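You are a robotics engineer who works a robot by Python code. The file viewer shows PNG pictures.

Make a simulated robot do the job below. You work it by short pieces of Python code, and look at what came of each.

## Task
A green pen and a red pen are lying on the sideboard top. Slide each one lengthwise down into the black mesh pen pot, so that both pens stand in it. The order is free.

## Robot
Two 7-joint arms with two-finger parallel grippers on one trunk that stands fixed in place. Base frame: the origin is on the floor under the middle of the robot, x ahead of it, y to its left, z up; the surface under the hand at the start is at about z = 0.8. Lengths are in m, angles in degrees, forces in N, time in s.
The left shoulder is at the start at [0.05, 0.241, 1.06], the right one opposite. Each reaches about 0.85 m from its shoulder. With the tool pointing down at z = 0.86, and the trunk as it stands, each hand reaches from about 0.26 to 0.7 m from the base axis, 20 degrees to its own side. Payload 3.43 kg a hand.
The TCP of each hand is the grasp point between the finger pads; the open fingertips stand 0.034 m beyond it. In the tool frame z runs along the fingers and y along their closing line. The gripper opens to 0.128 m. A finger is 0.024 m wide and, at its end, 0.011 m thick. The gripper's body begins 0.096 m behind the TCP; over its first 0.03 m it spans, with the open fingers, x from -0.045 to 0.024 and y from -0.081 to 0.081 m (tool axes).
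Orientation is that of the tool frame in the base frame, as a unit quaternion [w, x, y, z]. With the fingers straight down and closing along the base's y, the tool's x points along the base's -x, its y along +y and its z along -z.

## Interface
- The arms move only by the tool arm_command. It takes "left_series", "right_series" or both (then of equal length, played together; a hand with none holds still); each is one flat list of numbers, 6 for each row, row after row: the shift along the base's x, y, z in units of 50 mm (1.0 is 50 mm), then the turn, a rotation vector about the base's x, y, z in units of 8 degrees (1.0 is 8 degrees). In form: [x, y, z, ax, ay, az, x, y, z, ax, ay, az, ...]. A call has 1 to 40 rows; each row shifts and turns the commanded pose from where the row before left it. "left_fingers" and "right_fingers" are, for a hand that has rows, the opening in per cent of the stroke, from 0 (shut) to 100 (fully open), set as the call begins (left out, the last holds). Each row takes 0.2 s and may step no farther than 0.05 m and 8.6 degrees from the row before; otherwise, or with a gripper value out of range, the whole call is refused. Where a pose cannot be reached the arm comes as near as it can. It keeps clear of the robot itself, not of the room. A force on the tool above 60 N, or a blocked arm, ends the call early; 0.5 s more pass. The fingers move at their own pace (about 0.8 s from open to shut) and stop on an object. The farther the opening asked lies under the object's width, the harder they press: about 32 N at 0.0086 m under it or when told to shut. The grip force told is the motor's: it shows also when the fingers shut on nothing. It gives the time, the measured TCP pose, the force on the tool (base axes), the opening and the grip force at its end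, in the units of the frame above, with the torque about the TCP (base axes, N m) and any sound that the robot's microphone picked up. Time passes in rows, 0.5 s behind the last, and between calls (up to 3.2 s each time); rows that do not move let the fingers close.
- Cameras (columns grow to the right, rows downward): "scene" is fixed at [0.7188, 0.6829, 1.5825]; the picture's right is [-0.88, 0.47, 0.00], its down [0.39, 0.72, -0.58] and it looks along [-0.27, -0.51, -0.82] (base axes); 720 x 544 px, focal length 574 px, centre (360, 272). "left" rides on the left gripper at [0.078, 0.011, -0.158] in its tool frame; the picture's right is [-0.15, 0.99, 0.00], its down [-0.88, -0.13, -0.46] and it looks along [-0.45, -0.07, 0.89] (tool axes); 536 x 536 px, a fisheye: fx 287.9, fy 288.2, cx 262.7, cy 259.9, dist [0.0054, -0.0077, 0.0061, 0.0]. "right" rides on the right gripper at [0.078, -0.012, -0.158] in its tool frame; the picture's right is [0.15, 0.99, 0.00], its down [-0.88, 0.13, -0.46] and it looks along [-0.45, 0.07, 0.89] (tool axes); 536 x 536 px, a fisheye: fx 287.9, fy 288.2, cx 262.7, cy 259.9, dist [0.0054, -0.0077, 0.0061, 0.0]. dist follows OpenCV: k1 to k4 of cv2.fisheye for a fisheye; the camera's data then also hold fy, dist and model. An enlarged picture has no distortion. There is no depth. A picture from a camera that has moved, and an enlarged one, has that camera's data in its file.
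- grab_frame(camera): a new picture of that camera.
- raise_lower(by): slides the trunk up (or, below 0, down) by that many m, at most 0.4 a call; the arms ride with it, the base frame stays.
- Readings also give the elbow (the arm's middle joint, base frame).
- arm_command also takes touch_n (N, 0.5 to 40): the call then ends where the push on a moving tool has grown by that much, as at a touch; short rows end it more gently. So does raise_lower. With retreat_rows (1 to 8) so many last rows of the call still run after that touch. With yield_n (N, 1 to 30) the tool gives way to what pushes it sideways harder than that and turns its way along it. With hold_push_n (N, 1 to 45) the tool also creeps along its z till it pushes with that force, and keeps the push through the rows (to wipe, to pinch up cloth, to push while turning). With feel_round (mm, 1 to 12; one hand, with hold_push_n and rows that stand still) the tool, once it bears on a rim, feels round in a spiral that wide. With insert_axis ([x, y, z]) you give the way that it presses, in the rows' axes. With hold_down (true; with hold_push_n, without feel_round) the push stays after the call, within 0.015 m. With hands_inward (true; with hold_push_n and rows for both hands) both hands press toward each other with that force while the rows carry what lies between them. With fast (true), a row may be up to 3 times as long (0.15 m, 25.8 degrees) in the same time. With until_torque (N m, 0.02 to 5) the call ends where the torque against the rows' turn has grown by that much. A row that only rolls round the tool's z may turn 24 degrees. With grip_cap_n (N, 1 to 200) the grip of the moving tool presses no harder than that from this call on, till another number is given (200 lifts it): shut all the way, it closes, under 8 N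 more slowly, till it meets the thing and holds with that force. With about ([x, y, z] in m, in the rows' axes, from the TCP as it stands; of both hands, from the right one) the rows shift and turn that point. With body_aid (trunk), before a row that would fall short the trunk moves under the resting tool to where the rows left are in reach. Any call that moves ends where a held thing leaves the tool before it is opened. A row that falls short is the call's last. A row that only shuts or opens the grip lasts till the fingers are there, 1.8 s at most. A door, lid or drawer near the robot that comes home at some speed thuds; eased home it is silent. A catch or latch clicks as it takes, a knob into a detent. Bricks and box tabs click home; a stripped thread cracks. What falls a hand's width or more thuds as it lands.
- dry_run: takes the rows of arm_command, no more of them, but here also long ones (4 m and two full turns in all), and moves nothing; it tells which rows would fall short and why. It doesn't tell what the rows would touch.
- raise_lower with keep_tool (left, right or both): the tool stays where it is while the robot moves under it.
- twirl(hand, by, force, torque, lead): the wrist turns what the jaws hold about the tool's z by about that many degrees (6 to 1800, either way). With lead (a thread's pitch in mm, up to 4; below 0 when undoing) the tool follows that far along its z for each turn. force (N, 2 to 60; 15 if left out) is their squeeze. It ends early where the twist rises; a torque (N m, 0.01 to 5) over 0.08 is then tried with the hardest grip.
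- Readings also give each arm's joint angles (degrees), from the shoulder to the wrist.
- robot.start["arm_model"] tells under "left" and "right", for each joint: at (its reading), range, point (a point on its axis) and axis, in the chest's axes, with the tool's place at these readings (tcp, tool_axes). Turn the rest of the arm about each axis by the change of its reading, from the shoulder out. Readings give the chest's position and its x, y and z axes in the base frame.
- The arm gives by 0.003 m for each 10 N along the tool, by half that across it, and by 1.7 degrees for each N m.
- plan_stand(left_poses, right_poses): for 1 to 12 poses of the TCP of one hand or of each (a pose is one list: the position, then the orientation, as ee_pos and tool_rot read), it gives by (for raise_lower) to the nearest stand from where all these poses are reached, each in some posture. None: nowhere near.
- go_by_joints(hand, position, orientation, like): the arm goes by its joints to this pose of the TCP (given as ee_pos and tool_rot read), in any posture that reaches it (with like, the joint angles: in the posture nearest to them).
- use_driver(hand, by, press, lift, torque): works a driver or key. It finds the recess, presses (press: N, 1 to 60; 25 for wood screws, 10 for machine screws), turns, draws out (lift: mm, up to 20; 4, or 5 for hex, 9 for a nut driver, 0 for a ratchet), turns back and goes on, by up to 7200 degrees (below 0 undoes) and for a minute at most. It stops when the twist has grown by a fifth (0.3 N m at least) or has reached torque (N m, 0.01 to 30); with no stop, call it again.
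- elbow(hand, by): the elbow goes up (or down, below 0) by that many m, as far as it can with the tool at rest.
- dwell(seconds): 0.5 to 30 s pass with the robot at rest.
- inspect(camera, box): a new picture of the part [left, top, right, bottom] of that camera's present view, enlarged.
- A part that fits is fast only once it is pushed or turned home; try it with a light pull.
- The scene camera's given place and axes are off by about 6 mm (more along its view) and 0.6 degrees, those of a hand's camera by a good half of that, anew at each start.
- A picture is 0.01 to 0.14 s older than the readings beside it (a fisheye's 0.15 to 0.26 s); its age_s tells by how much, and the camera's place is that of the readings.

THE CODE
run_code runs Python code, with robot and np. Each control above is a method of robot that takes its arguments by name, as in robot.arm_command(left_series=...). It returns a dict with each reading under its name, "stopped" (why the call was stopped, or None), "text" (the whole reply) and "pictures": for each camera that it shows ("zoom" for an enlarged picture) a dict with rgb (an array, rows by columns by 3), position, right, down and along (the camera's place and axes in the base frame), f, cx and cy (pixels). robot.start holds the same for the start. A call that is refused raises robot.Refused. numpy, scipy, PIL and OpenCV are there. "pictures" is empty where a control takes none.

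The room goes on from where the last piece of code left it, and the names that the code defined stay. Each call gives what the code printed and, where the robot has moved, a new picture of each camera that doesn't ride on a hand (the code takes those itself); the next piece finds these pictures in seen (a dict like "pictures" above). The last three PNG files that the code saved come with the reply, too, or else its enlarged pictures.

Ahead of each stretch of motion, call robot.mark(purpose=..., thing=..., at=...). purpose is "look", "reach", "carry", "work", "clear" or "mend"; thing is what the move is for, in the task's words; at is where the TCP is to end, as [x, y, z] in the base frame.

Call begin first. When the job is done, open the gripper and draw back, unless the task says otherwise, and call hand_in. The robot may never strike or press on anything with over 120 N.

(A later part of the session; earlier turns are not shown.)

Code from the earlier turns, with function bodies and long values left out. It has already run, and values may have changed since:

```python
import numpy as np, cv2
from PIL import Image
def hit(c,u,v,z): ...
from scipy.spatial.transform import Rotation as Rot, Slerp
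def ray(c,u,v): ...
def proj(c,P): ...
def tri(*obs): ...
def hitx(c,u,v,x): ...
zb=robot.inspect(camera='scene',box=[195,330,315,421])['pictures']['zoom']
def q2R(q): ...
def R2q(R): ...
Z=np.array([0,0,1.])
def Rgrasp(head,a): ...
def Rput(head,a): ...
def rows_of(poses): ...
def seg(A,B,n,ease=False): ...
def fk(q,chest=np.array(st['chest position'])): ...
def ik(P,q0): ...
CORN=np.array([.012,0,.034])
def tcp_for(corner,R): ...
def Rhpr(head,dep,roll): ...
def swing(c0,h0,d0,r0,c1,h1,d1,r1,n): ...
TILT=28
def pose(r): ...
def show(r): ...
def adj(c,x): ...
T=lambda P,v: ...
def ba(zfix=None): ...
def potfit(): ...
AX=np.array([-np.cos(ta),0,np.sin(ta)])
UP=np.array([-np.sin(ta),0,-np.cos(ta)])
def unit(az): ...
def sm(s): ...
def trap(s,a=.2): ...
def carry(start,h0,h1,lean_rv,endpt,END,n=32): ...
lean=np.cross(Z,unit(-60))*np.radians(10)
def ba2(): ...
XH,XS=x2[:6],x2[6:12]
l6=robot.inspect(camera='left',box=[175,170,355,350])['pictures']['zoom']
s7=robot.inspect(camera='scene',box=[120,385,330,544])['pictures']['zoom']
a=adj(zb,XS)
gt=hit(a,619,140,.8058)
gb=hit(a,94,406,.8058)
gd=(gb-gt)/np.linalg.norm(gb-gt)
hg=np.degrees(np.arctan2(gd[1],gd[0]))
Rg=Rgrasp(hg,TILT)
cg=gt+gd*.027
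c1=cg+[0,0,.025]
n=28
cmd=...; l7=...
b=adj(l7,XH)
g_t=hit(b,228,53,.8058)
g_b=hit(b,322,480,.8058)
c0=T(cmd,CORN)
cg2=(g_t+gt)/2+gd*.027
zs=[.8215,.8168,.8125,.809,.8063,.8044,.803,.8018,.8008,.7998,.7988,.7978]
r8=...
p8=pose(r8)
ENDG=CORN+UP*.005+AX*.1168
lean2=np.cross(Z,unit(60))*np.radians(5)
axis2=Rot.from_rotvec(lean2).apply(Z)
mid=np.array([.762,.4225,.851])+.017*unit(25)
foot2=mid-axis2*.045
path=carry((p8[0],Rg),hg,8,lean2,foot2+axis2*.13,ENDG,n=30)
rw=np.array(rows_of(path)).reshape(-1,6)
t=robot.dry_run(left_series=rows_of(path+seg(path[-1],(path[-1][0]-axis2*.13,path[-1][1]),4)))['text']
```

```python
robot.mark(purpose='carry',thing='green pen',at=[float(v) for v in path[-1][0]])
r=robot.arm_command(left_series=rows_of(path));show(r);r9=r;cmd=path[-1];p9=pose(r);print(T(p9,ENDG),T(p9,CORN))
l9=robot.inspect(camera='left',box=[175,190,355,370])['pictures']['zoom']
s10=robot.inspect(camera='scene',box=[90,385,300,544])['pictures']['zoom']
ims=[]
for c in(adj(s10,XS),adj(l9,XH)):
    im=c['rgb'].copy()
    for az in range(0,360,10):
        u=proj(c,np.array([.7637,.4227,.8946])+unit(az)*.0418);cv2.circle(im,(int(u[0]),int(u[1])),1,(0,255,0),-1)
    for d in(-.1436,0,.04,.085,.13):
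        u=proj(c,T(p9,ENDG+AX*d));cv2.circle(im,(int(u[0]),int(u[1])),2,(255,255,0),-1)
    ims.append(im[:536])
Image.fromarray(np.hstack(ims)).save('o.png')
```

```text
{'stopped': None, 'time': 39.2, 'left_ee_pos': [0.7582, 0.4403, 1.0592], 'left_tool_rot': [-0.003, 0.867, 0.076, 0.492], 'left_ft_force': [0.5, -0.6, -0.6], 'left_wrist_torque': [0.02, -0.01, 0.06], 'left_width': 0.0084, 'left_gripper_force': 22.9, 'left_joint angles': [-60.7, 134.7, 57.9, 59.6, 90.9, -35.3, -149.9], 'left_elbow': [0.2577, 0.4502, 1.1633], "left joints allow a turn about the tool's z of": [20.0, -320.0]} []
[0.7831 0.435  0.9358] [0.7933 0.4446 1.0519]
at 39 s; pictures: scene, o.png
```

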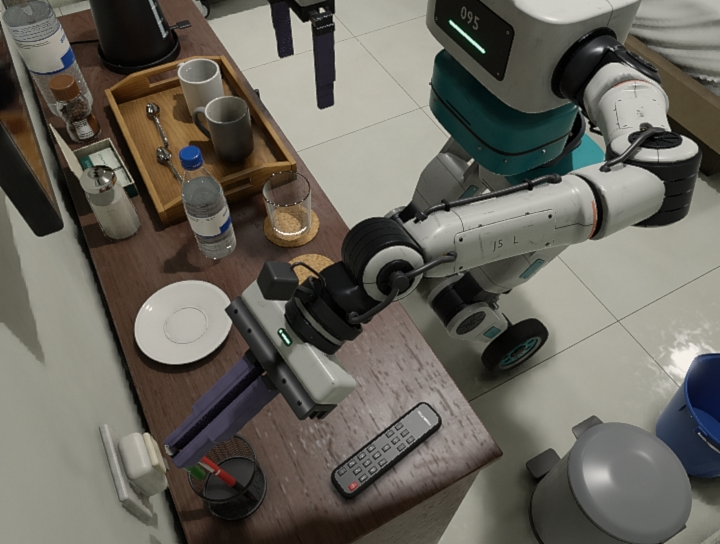

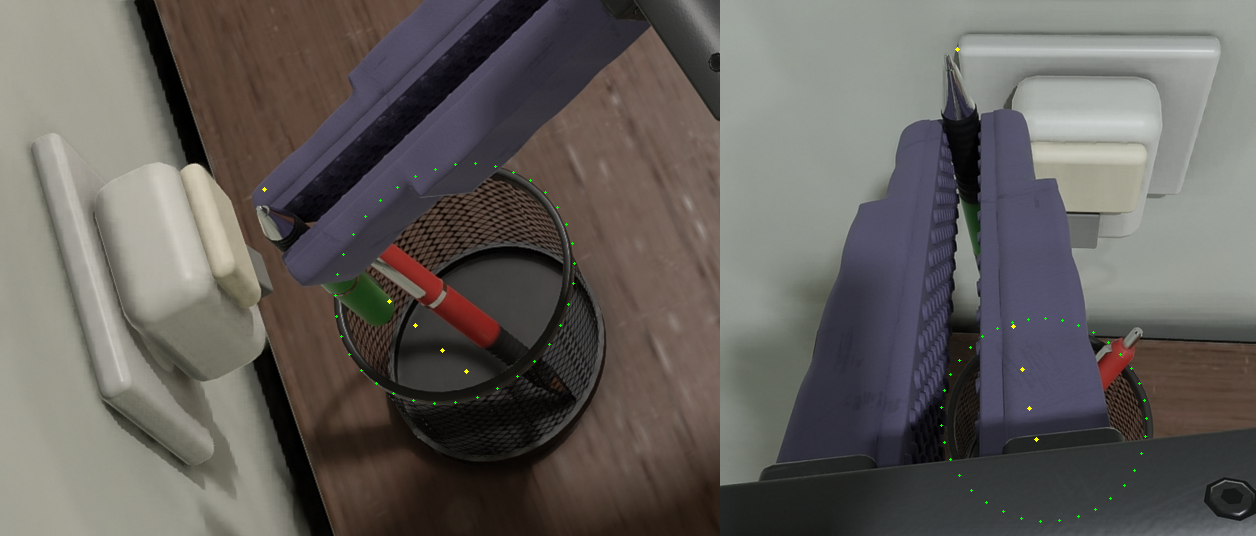

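```python
off=np.array([-.005,-.003,0]);ds=list(np.linspace(0,.121,25)[1:])+[.1245,.127,.1287,.130]
path=[cmd]+[(cmd[0]-axis2*d+off*min(1,d/.03),cmd[1]) for d in ds];D=path[-1]
t=robot.dry_run(left_series=rows_of(path))['text'];print(t)
if 'every row' in t:
    robot.mark(purpose='carry',thing='green pen',at=[float(v) for v in D[0]])
    r=robot.arm_command(left_series=rows_of(path),touch_n=2.5);show(r);r10=r;cmd=D if not r['stopped'] else (pose(r)[0],D[1])
    print(T(pose(r),ENDG))
    l10=robot.inspect(camera='left',box=[175,190,355,370])['pictures']['zoom']
    s11=robot.inspect(camera='scene',box=[120,385,330,544])['pictures']['zoom']
```

```text
every row is in reach
{'stopped': None, 'time': 45.3, 'left_ee_pos': [0.7457, 0.426, 0.9294], 'left_tool_rot': [-0.003, 0.867, 0.078, 0.492], 'left_ft_force': [0.3, -0.4, 0.4], 'left_wrist_torque': [-0.02, -0.04, -0.03], 'left_width': 0.0084, 'left_gripper_force': 22.9, 'left_joint angles': [-63.7, 135.6, 39.6, 70.3, 66.0, -18.5, -113.7], 'left_elbow': [0.2636, 0.45, 1.1466], "left joints allow a turn about the tool's z of": [90.0, -290.0]} []
[0.7706 0.4206 0.8061]
at 45 s; pictures: scene, 068_zoom.png, 069_zoom.png
```

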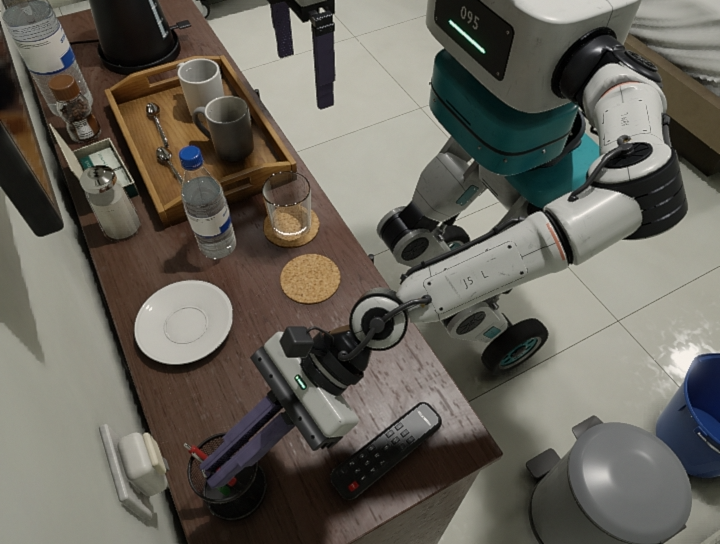

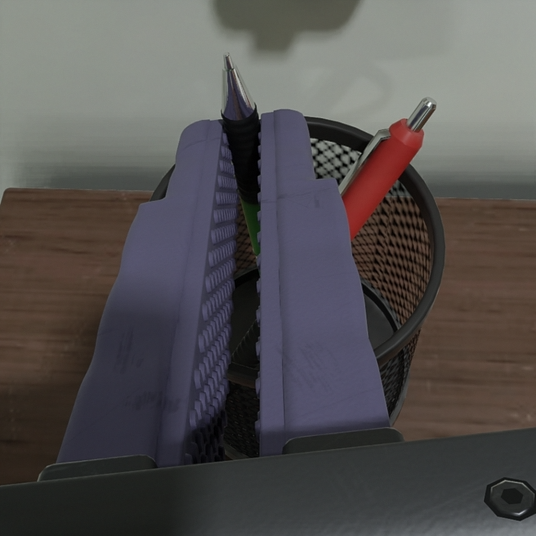

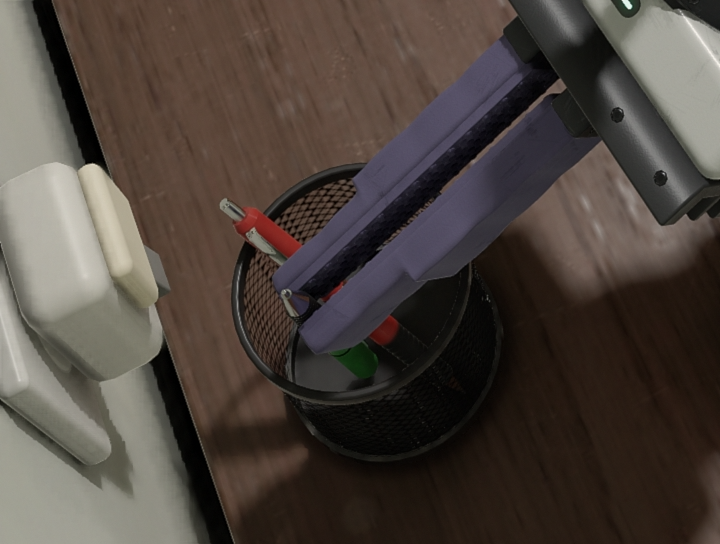

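```python
B=(cmd[0]-cmd[1].apply([0,0,.17])+[0,0,.045],cmd[1])
rows=rows_of([cmd]*5+seg(cmd,B,10,True))
t=robot.dry_run(left_series=rows)['text'];print(t)
if 'every row' in t:
    robot.mark(purpose='clear',thing='green pen',at=[float(v) for v in B[0]])
    r=robot.arm_command(left_series=rows,left_fingers=20);print(r['text']);cmd=B
    l11=robot.inspect(camera='left',box=[175,150,355,330])['pictures']['zoom']
    s12=robot.inspect(camera='scene',box=[120,385,330,544])['pictures']['zoom']
```

```text
every row is in reach
time: 48.7
left_ee_pos: [0.6001, 0.4124, 1.0619]
left_tool_rot: [-0.005, 0.868, 0.076, 0.491]
left_ft_force: [-0.1, 0.4, -0.6]
left_wrist_torque: [0.04, 0.0, -0.03]
left_width: 0.0253
left_gripper_force: 0.0
left_joint angles: [-26.9, 114.3, 35.4, 105.6, 69.6, -44.8, -123.0]
left_elbow: [0.1263, 0.5177, 1.1782]
right_ee_pos: [0.4405, -0.0043, 1.0901]
right_tool_rot: [0.0, 0.0, 1.0, 0.0]
right_ft_force: [0.9, -0.7, -0.3]
right_wrist_torque: [0.01, 0.0, 0.02]
right_width: 0.1279
right_gripper_force: 0.1
right_joint angles: [114.2, 5.3, -73.6, 68.0, -72.7, 115.2, -109.9]
right_elbow: [0.3317, -0.2513, 1.1954]
left joints allow a turn about the tool's z of: [70.0, -300.0]
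trunk travel left (down, up): [-0.232, 0.169]
chest position: [-0.0, -0.0005, 1.0612]
chest axes: [[1.0, 0.0, 0.0001], [0.0, 1.0, 0.0], [-0.0001, 0.0, 1.0]]
at 49 s; pictures: scene, 073_zoom.png, 074_zoom.png
```

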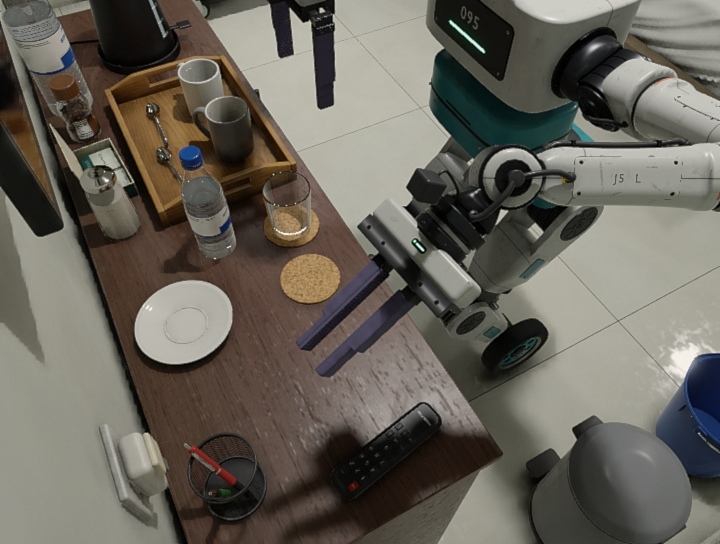

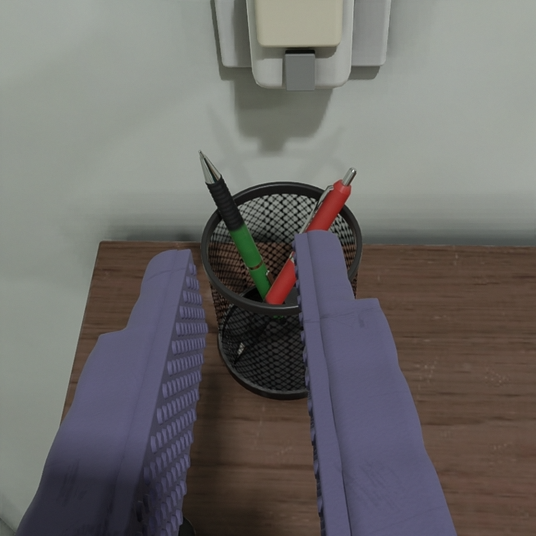

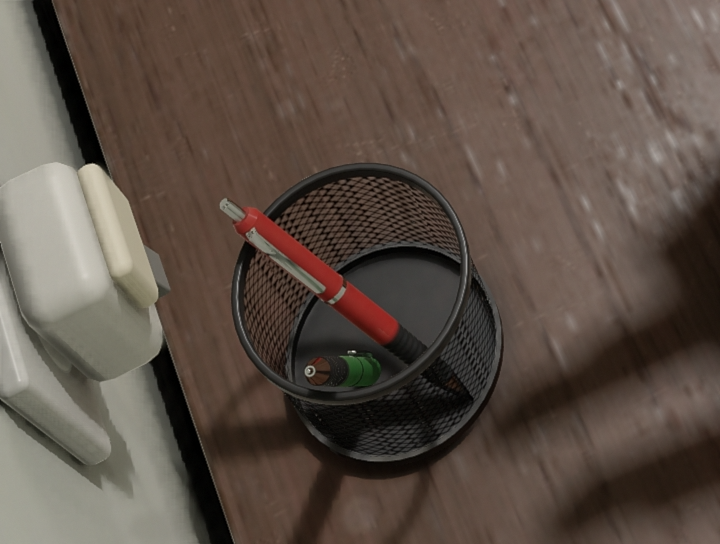

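Request:
hand_in()

```text
Handed in.
```

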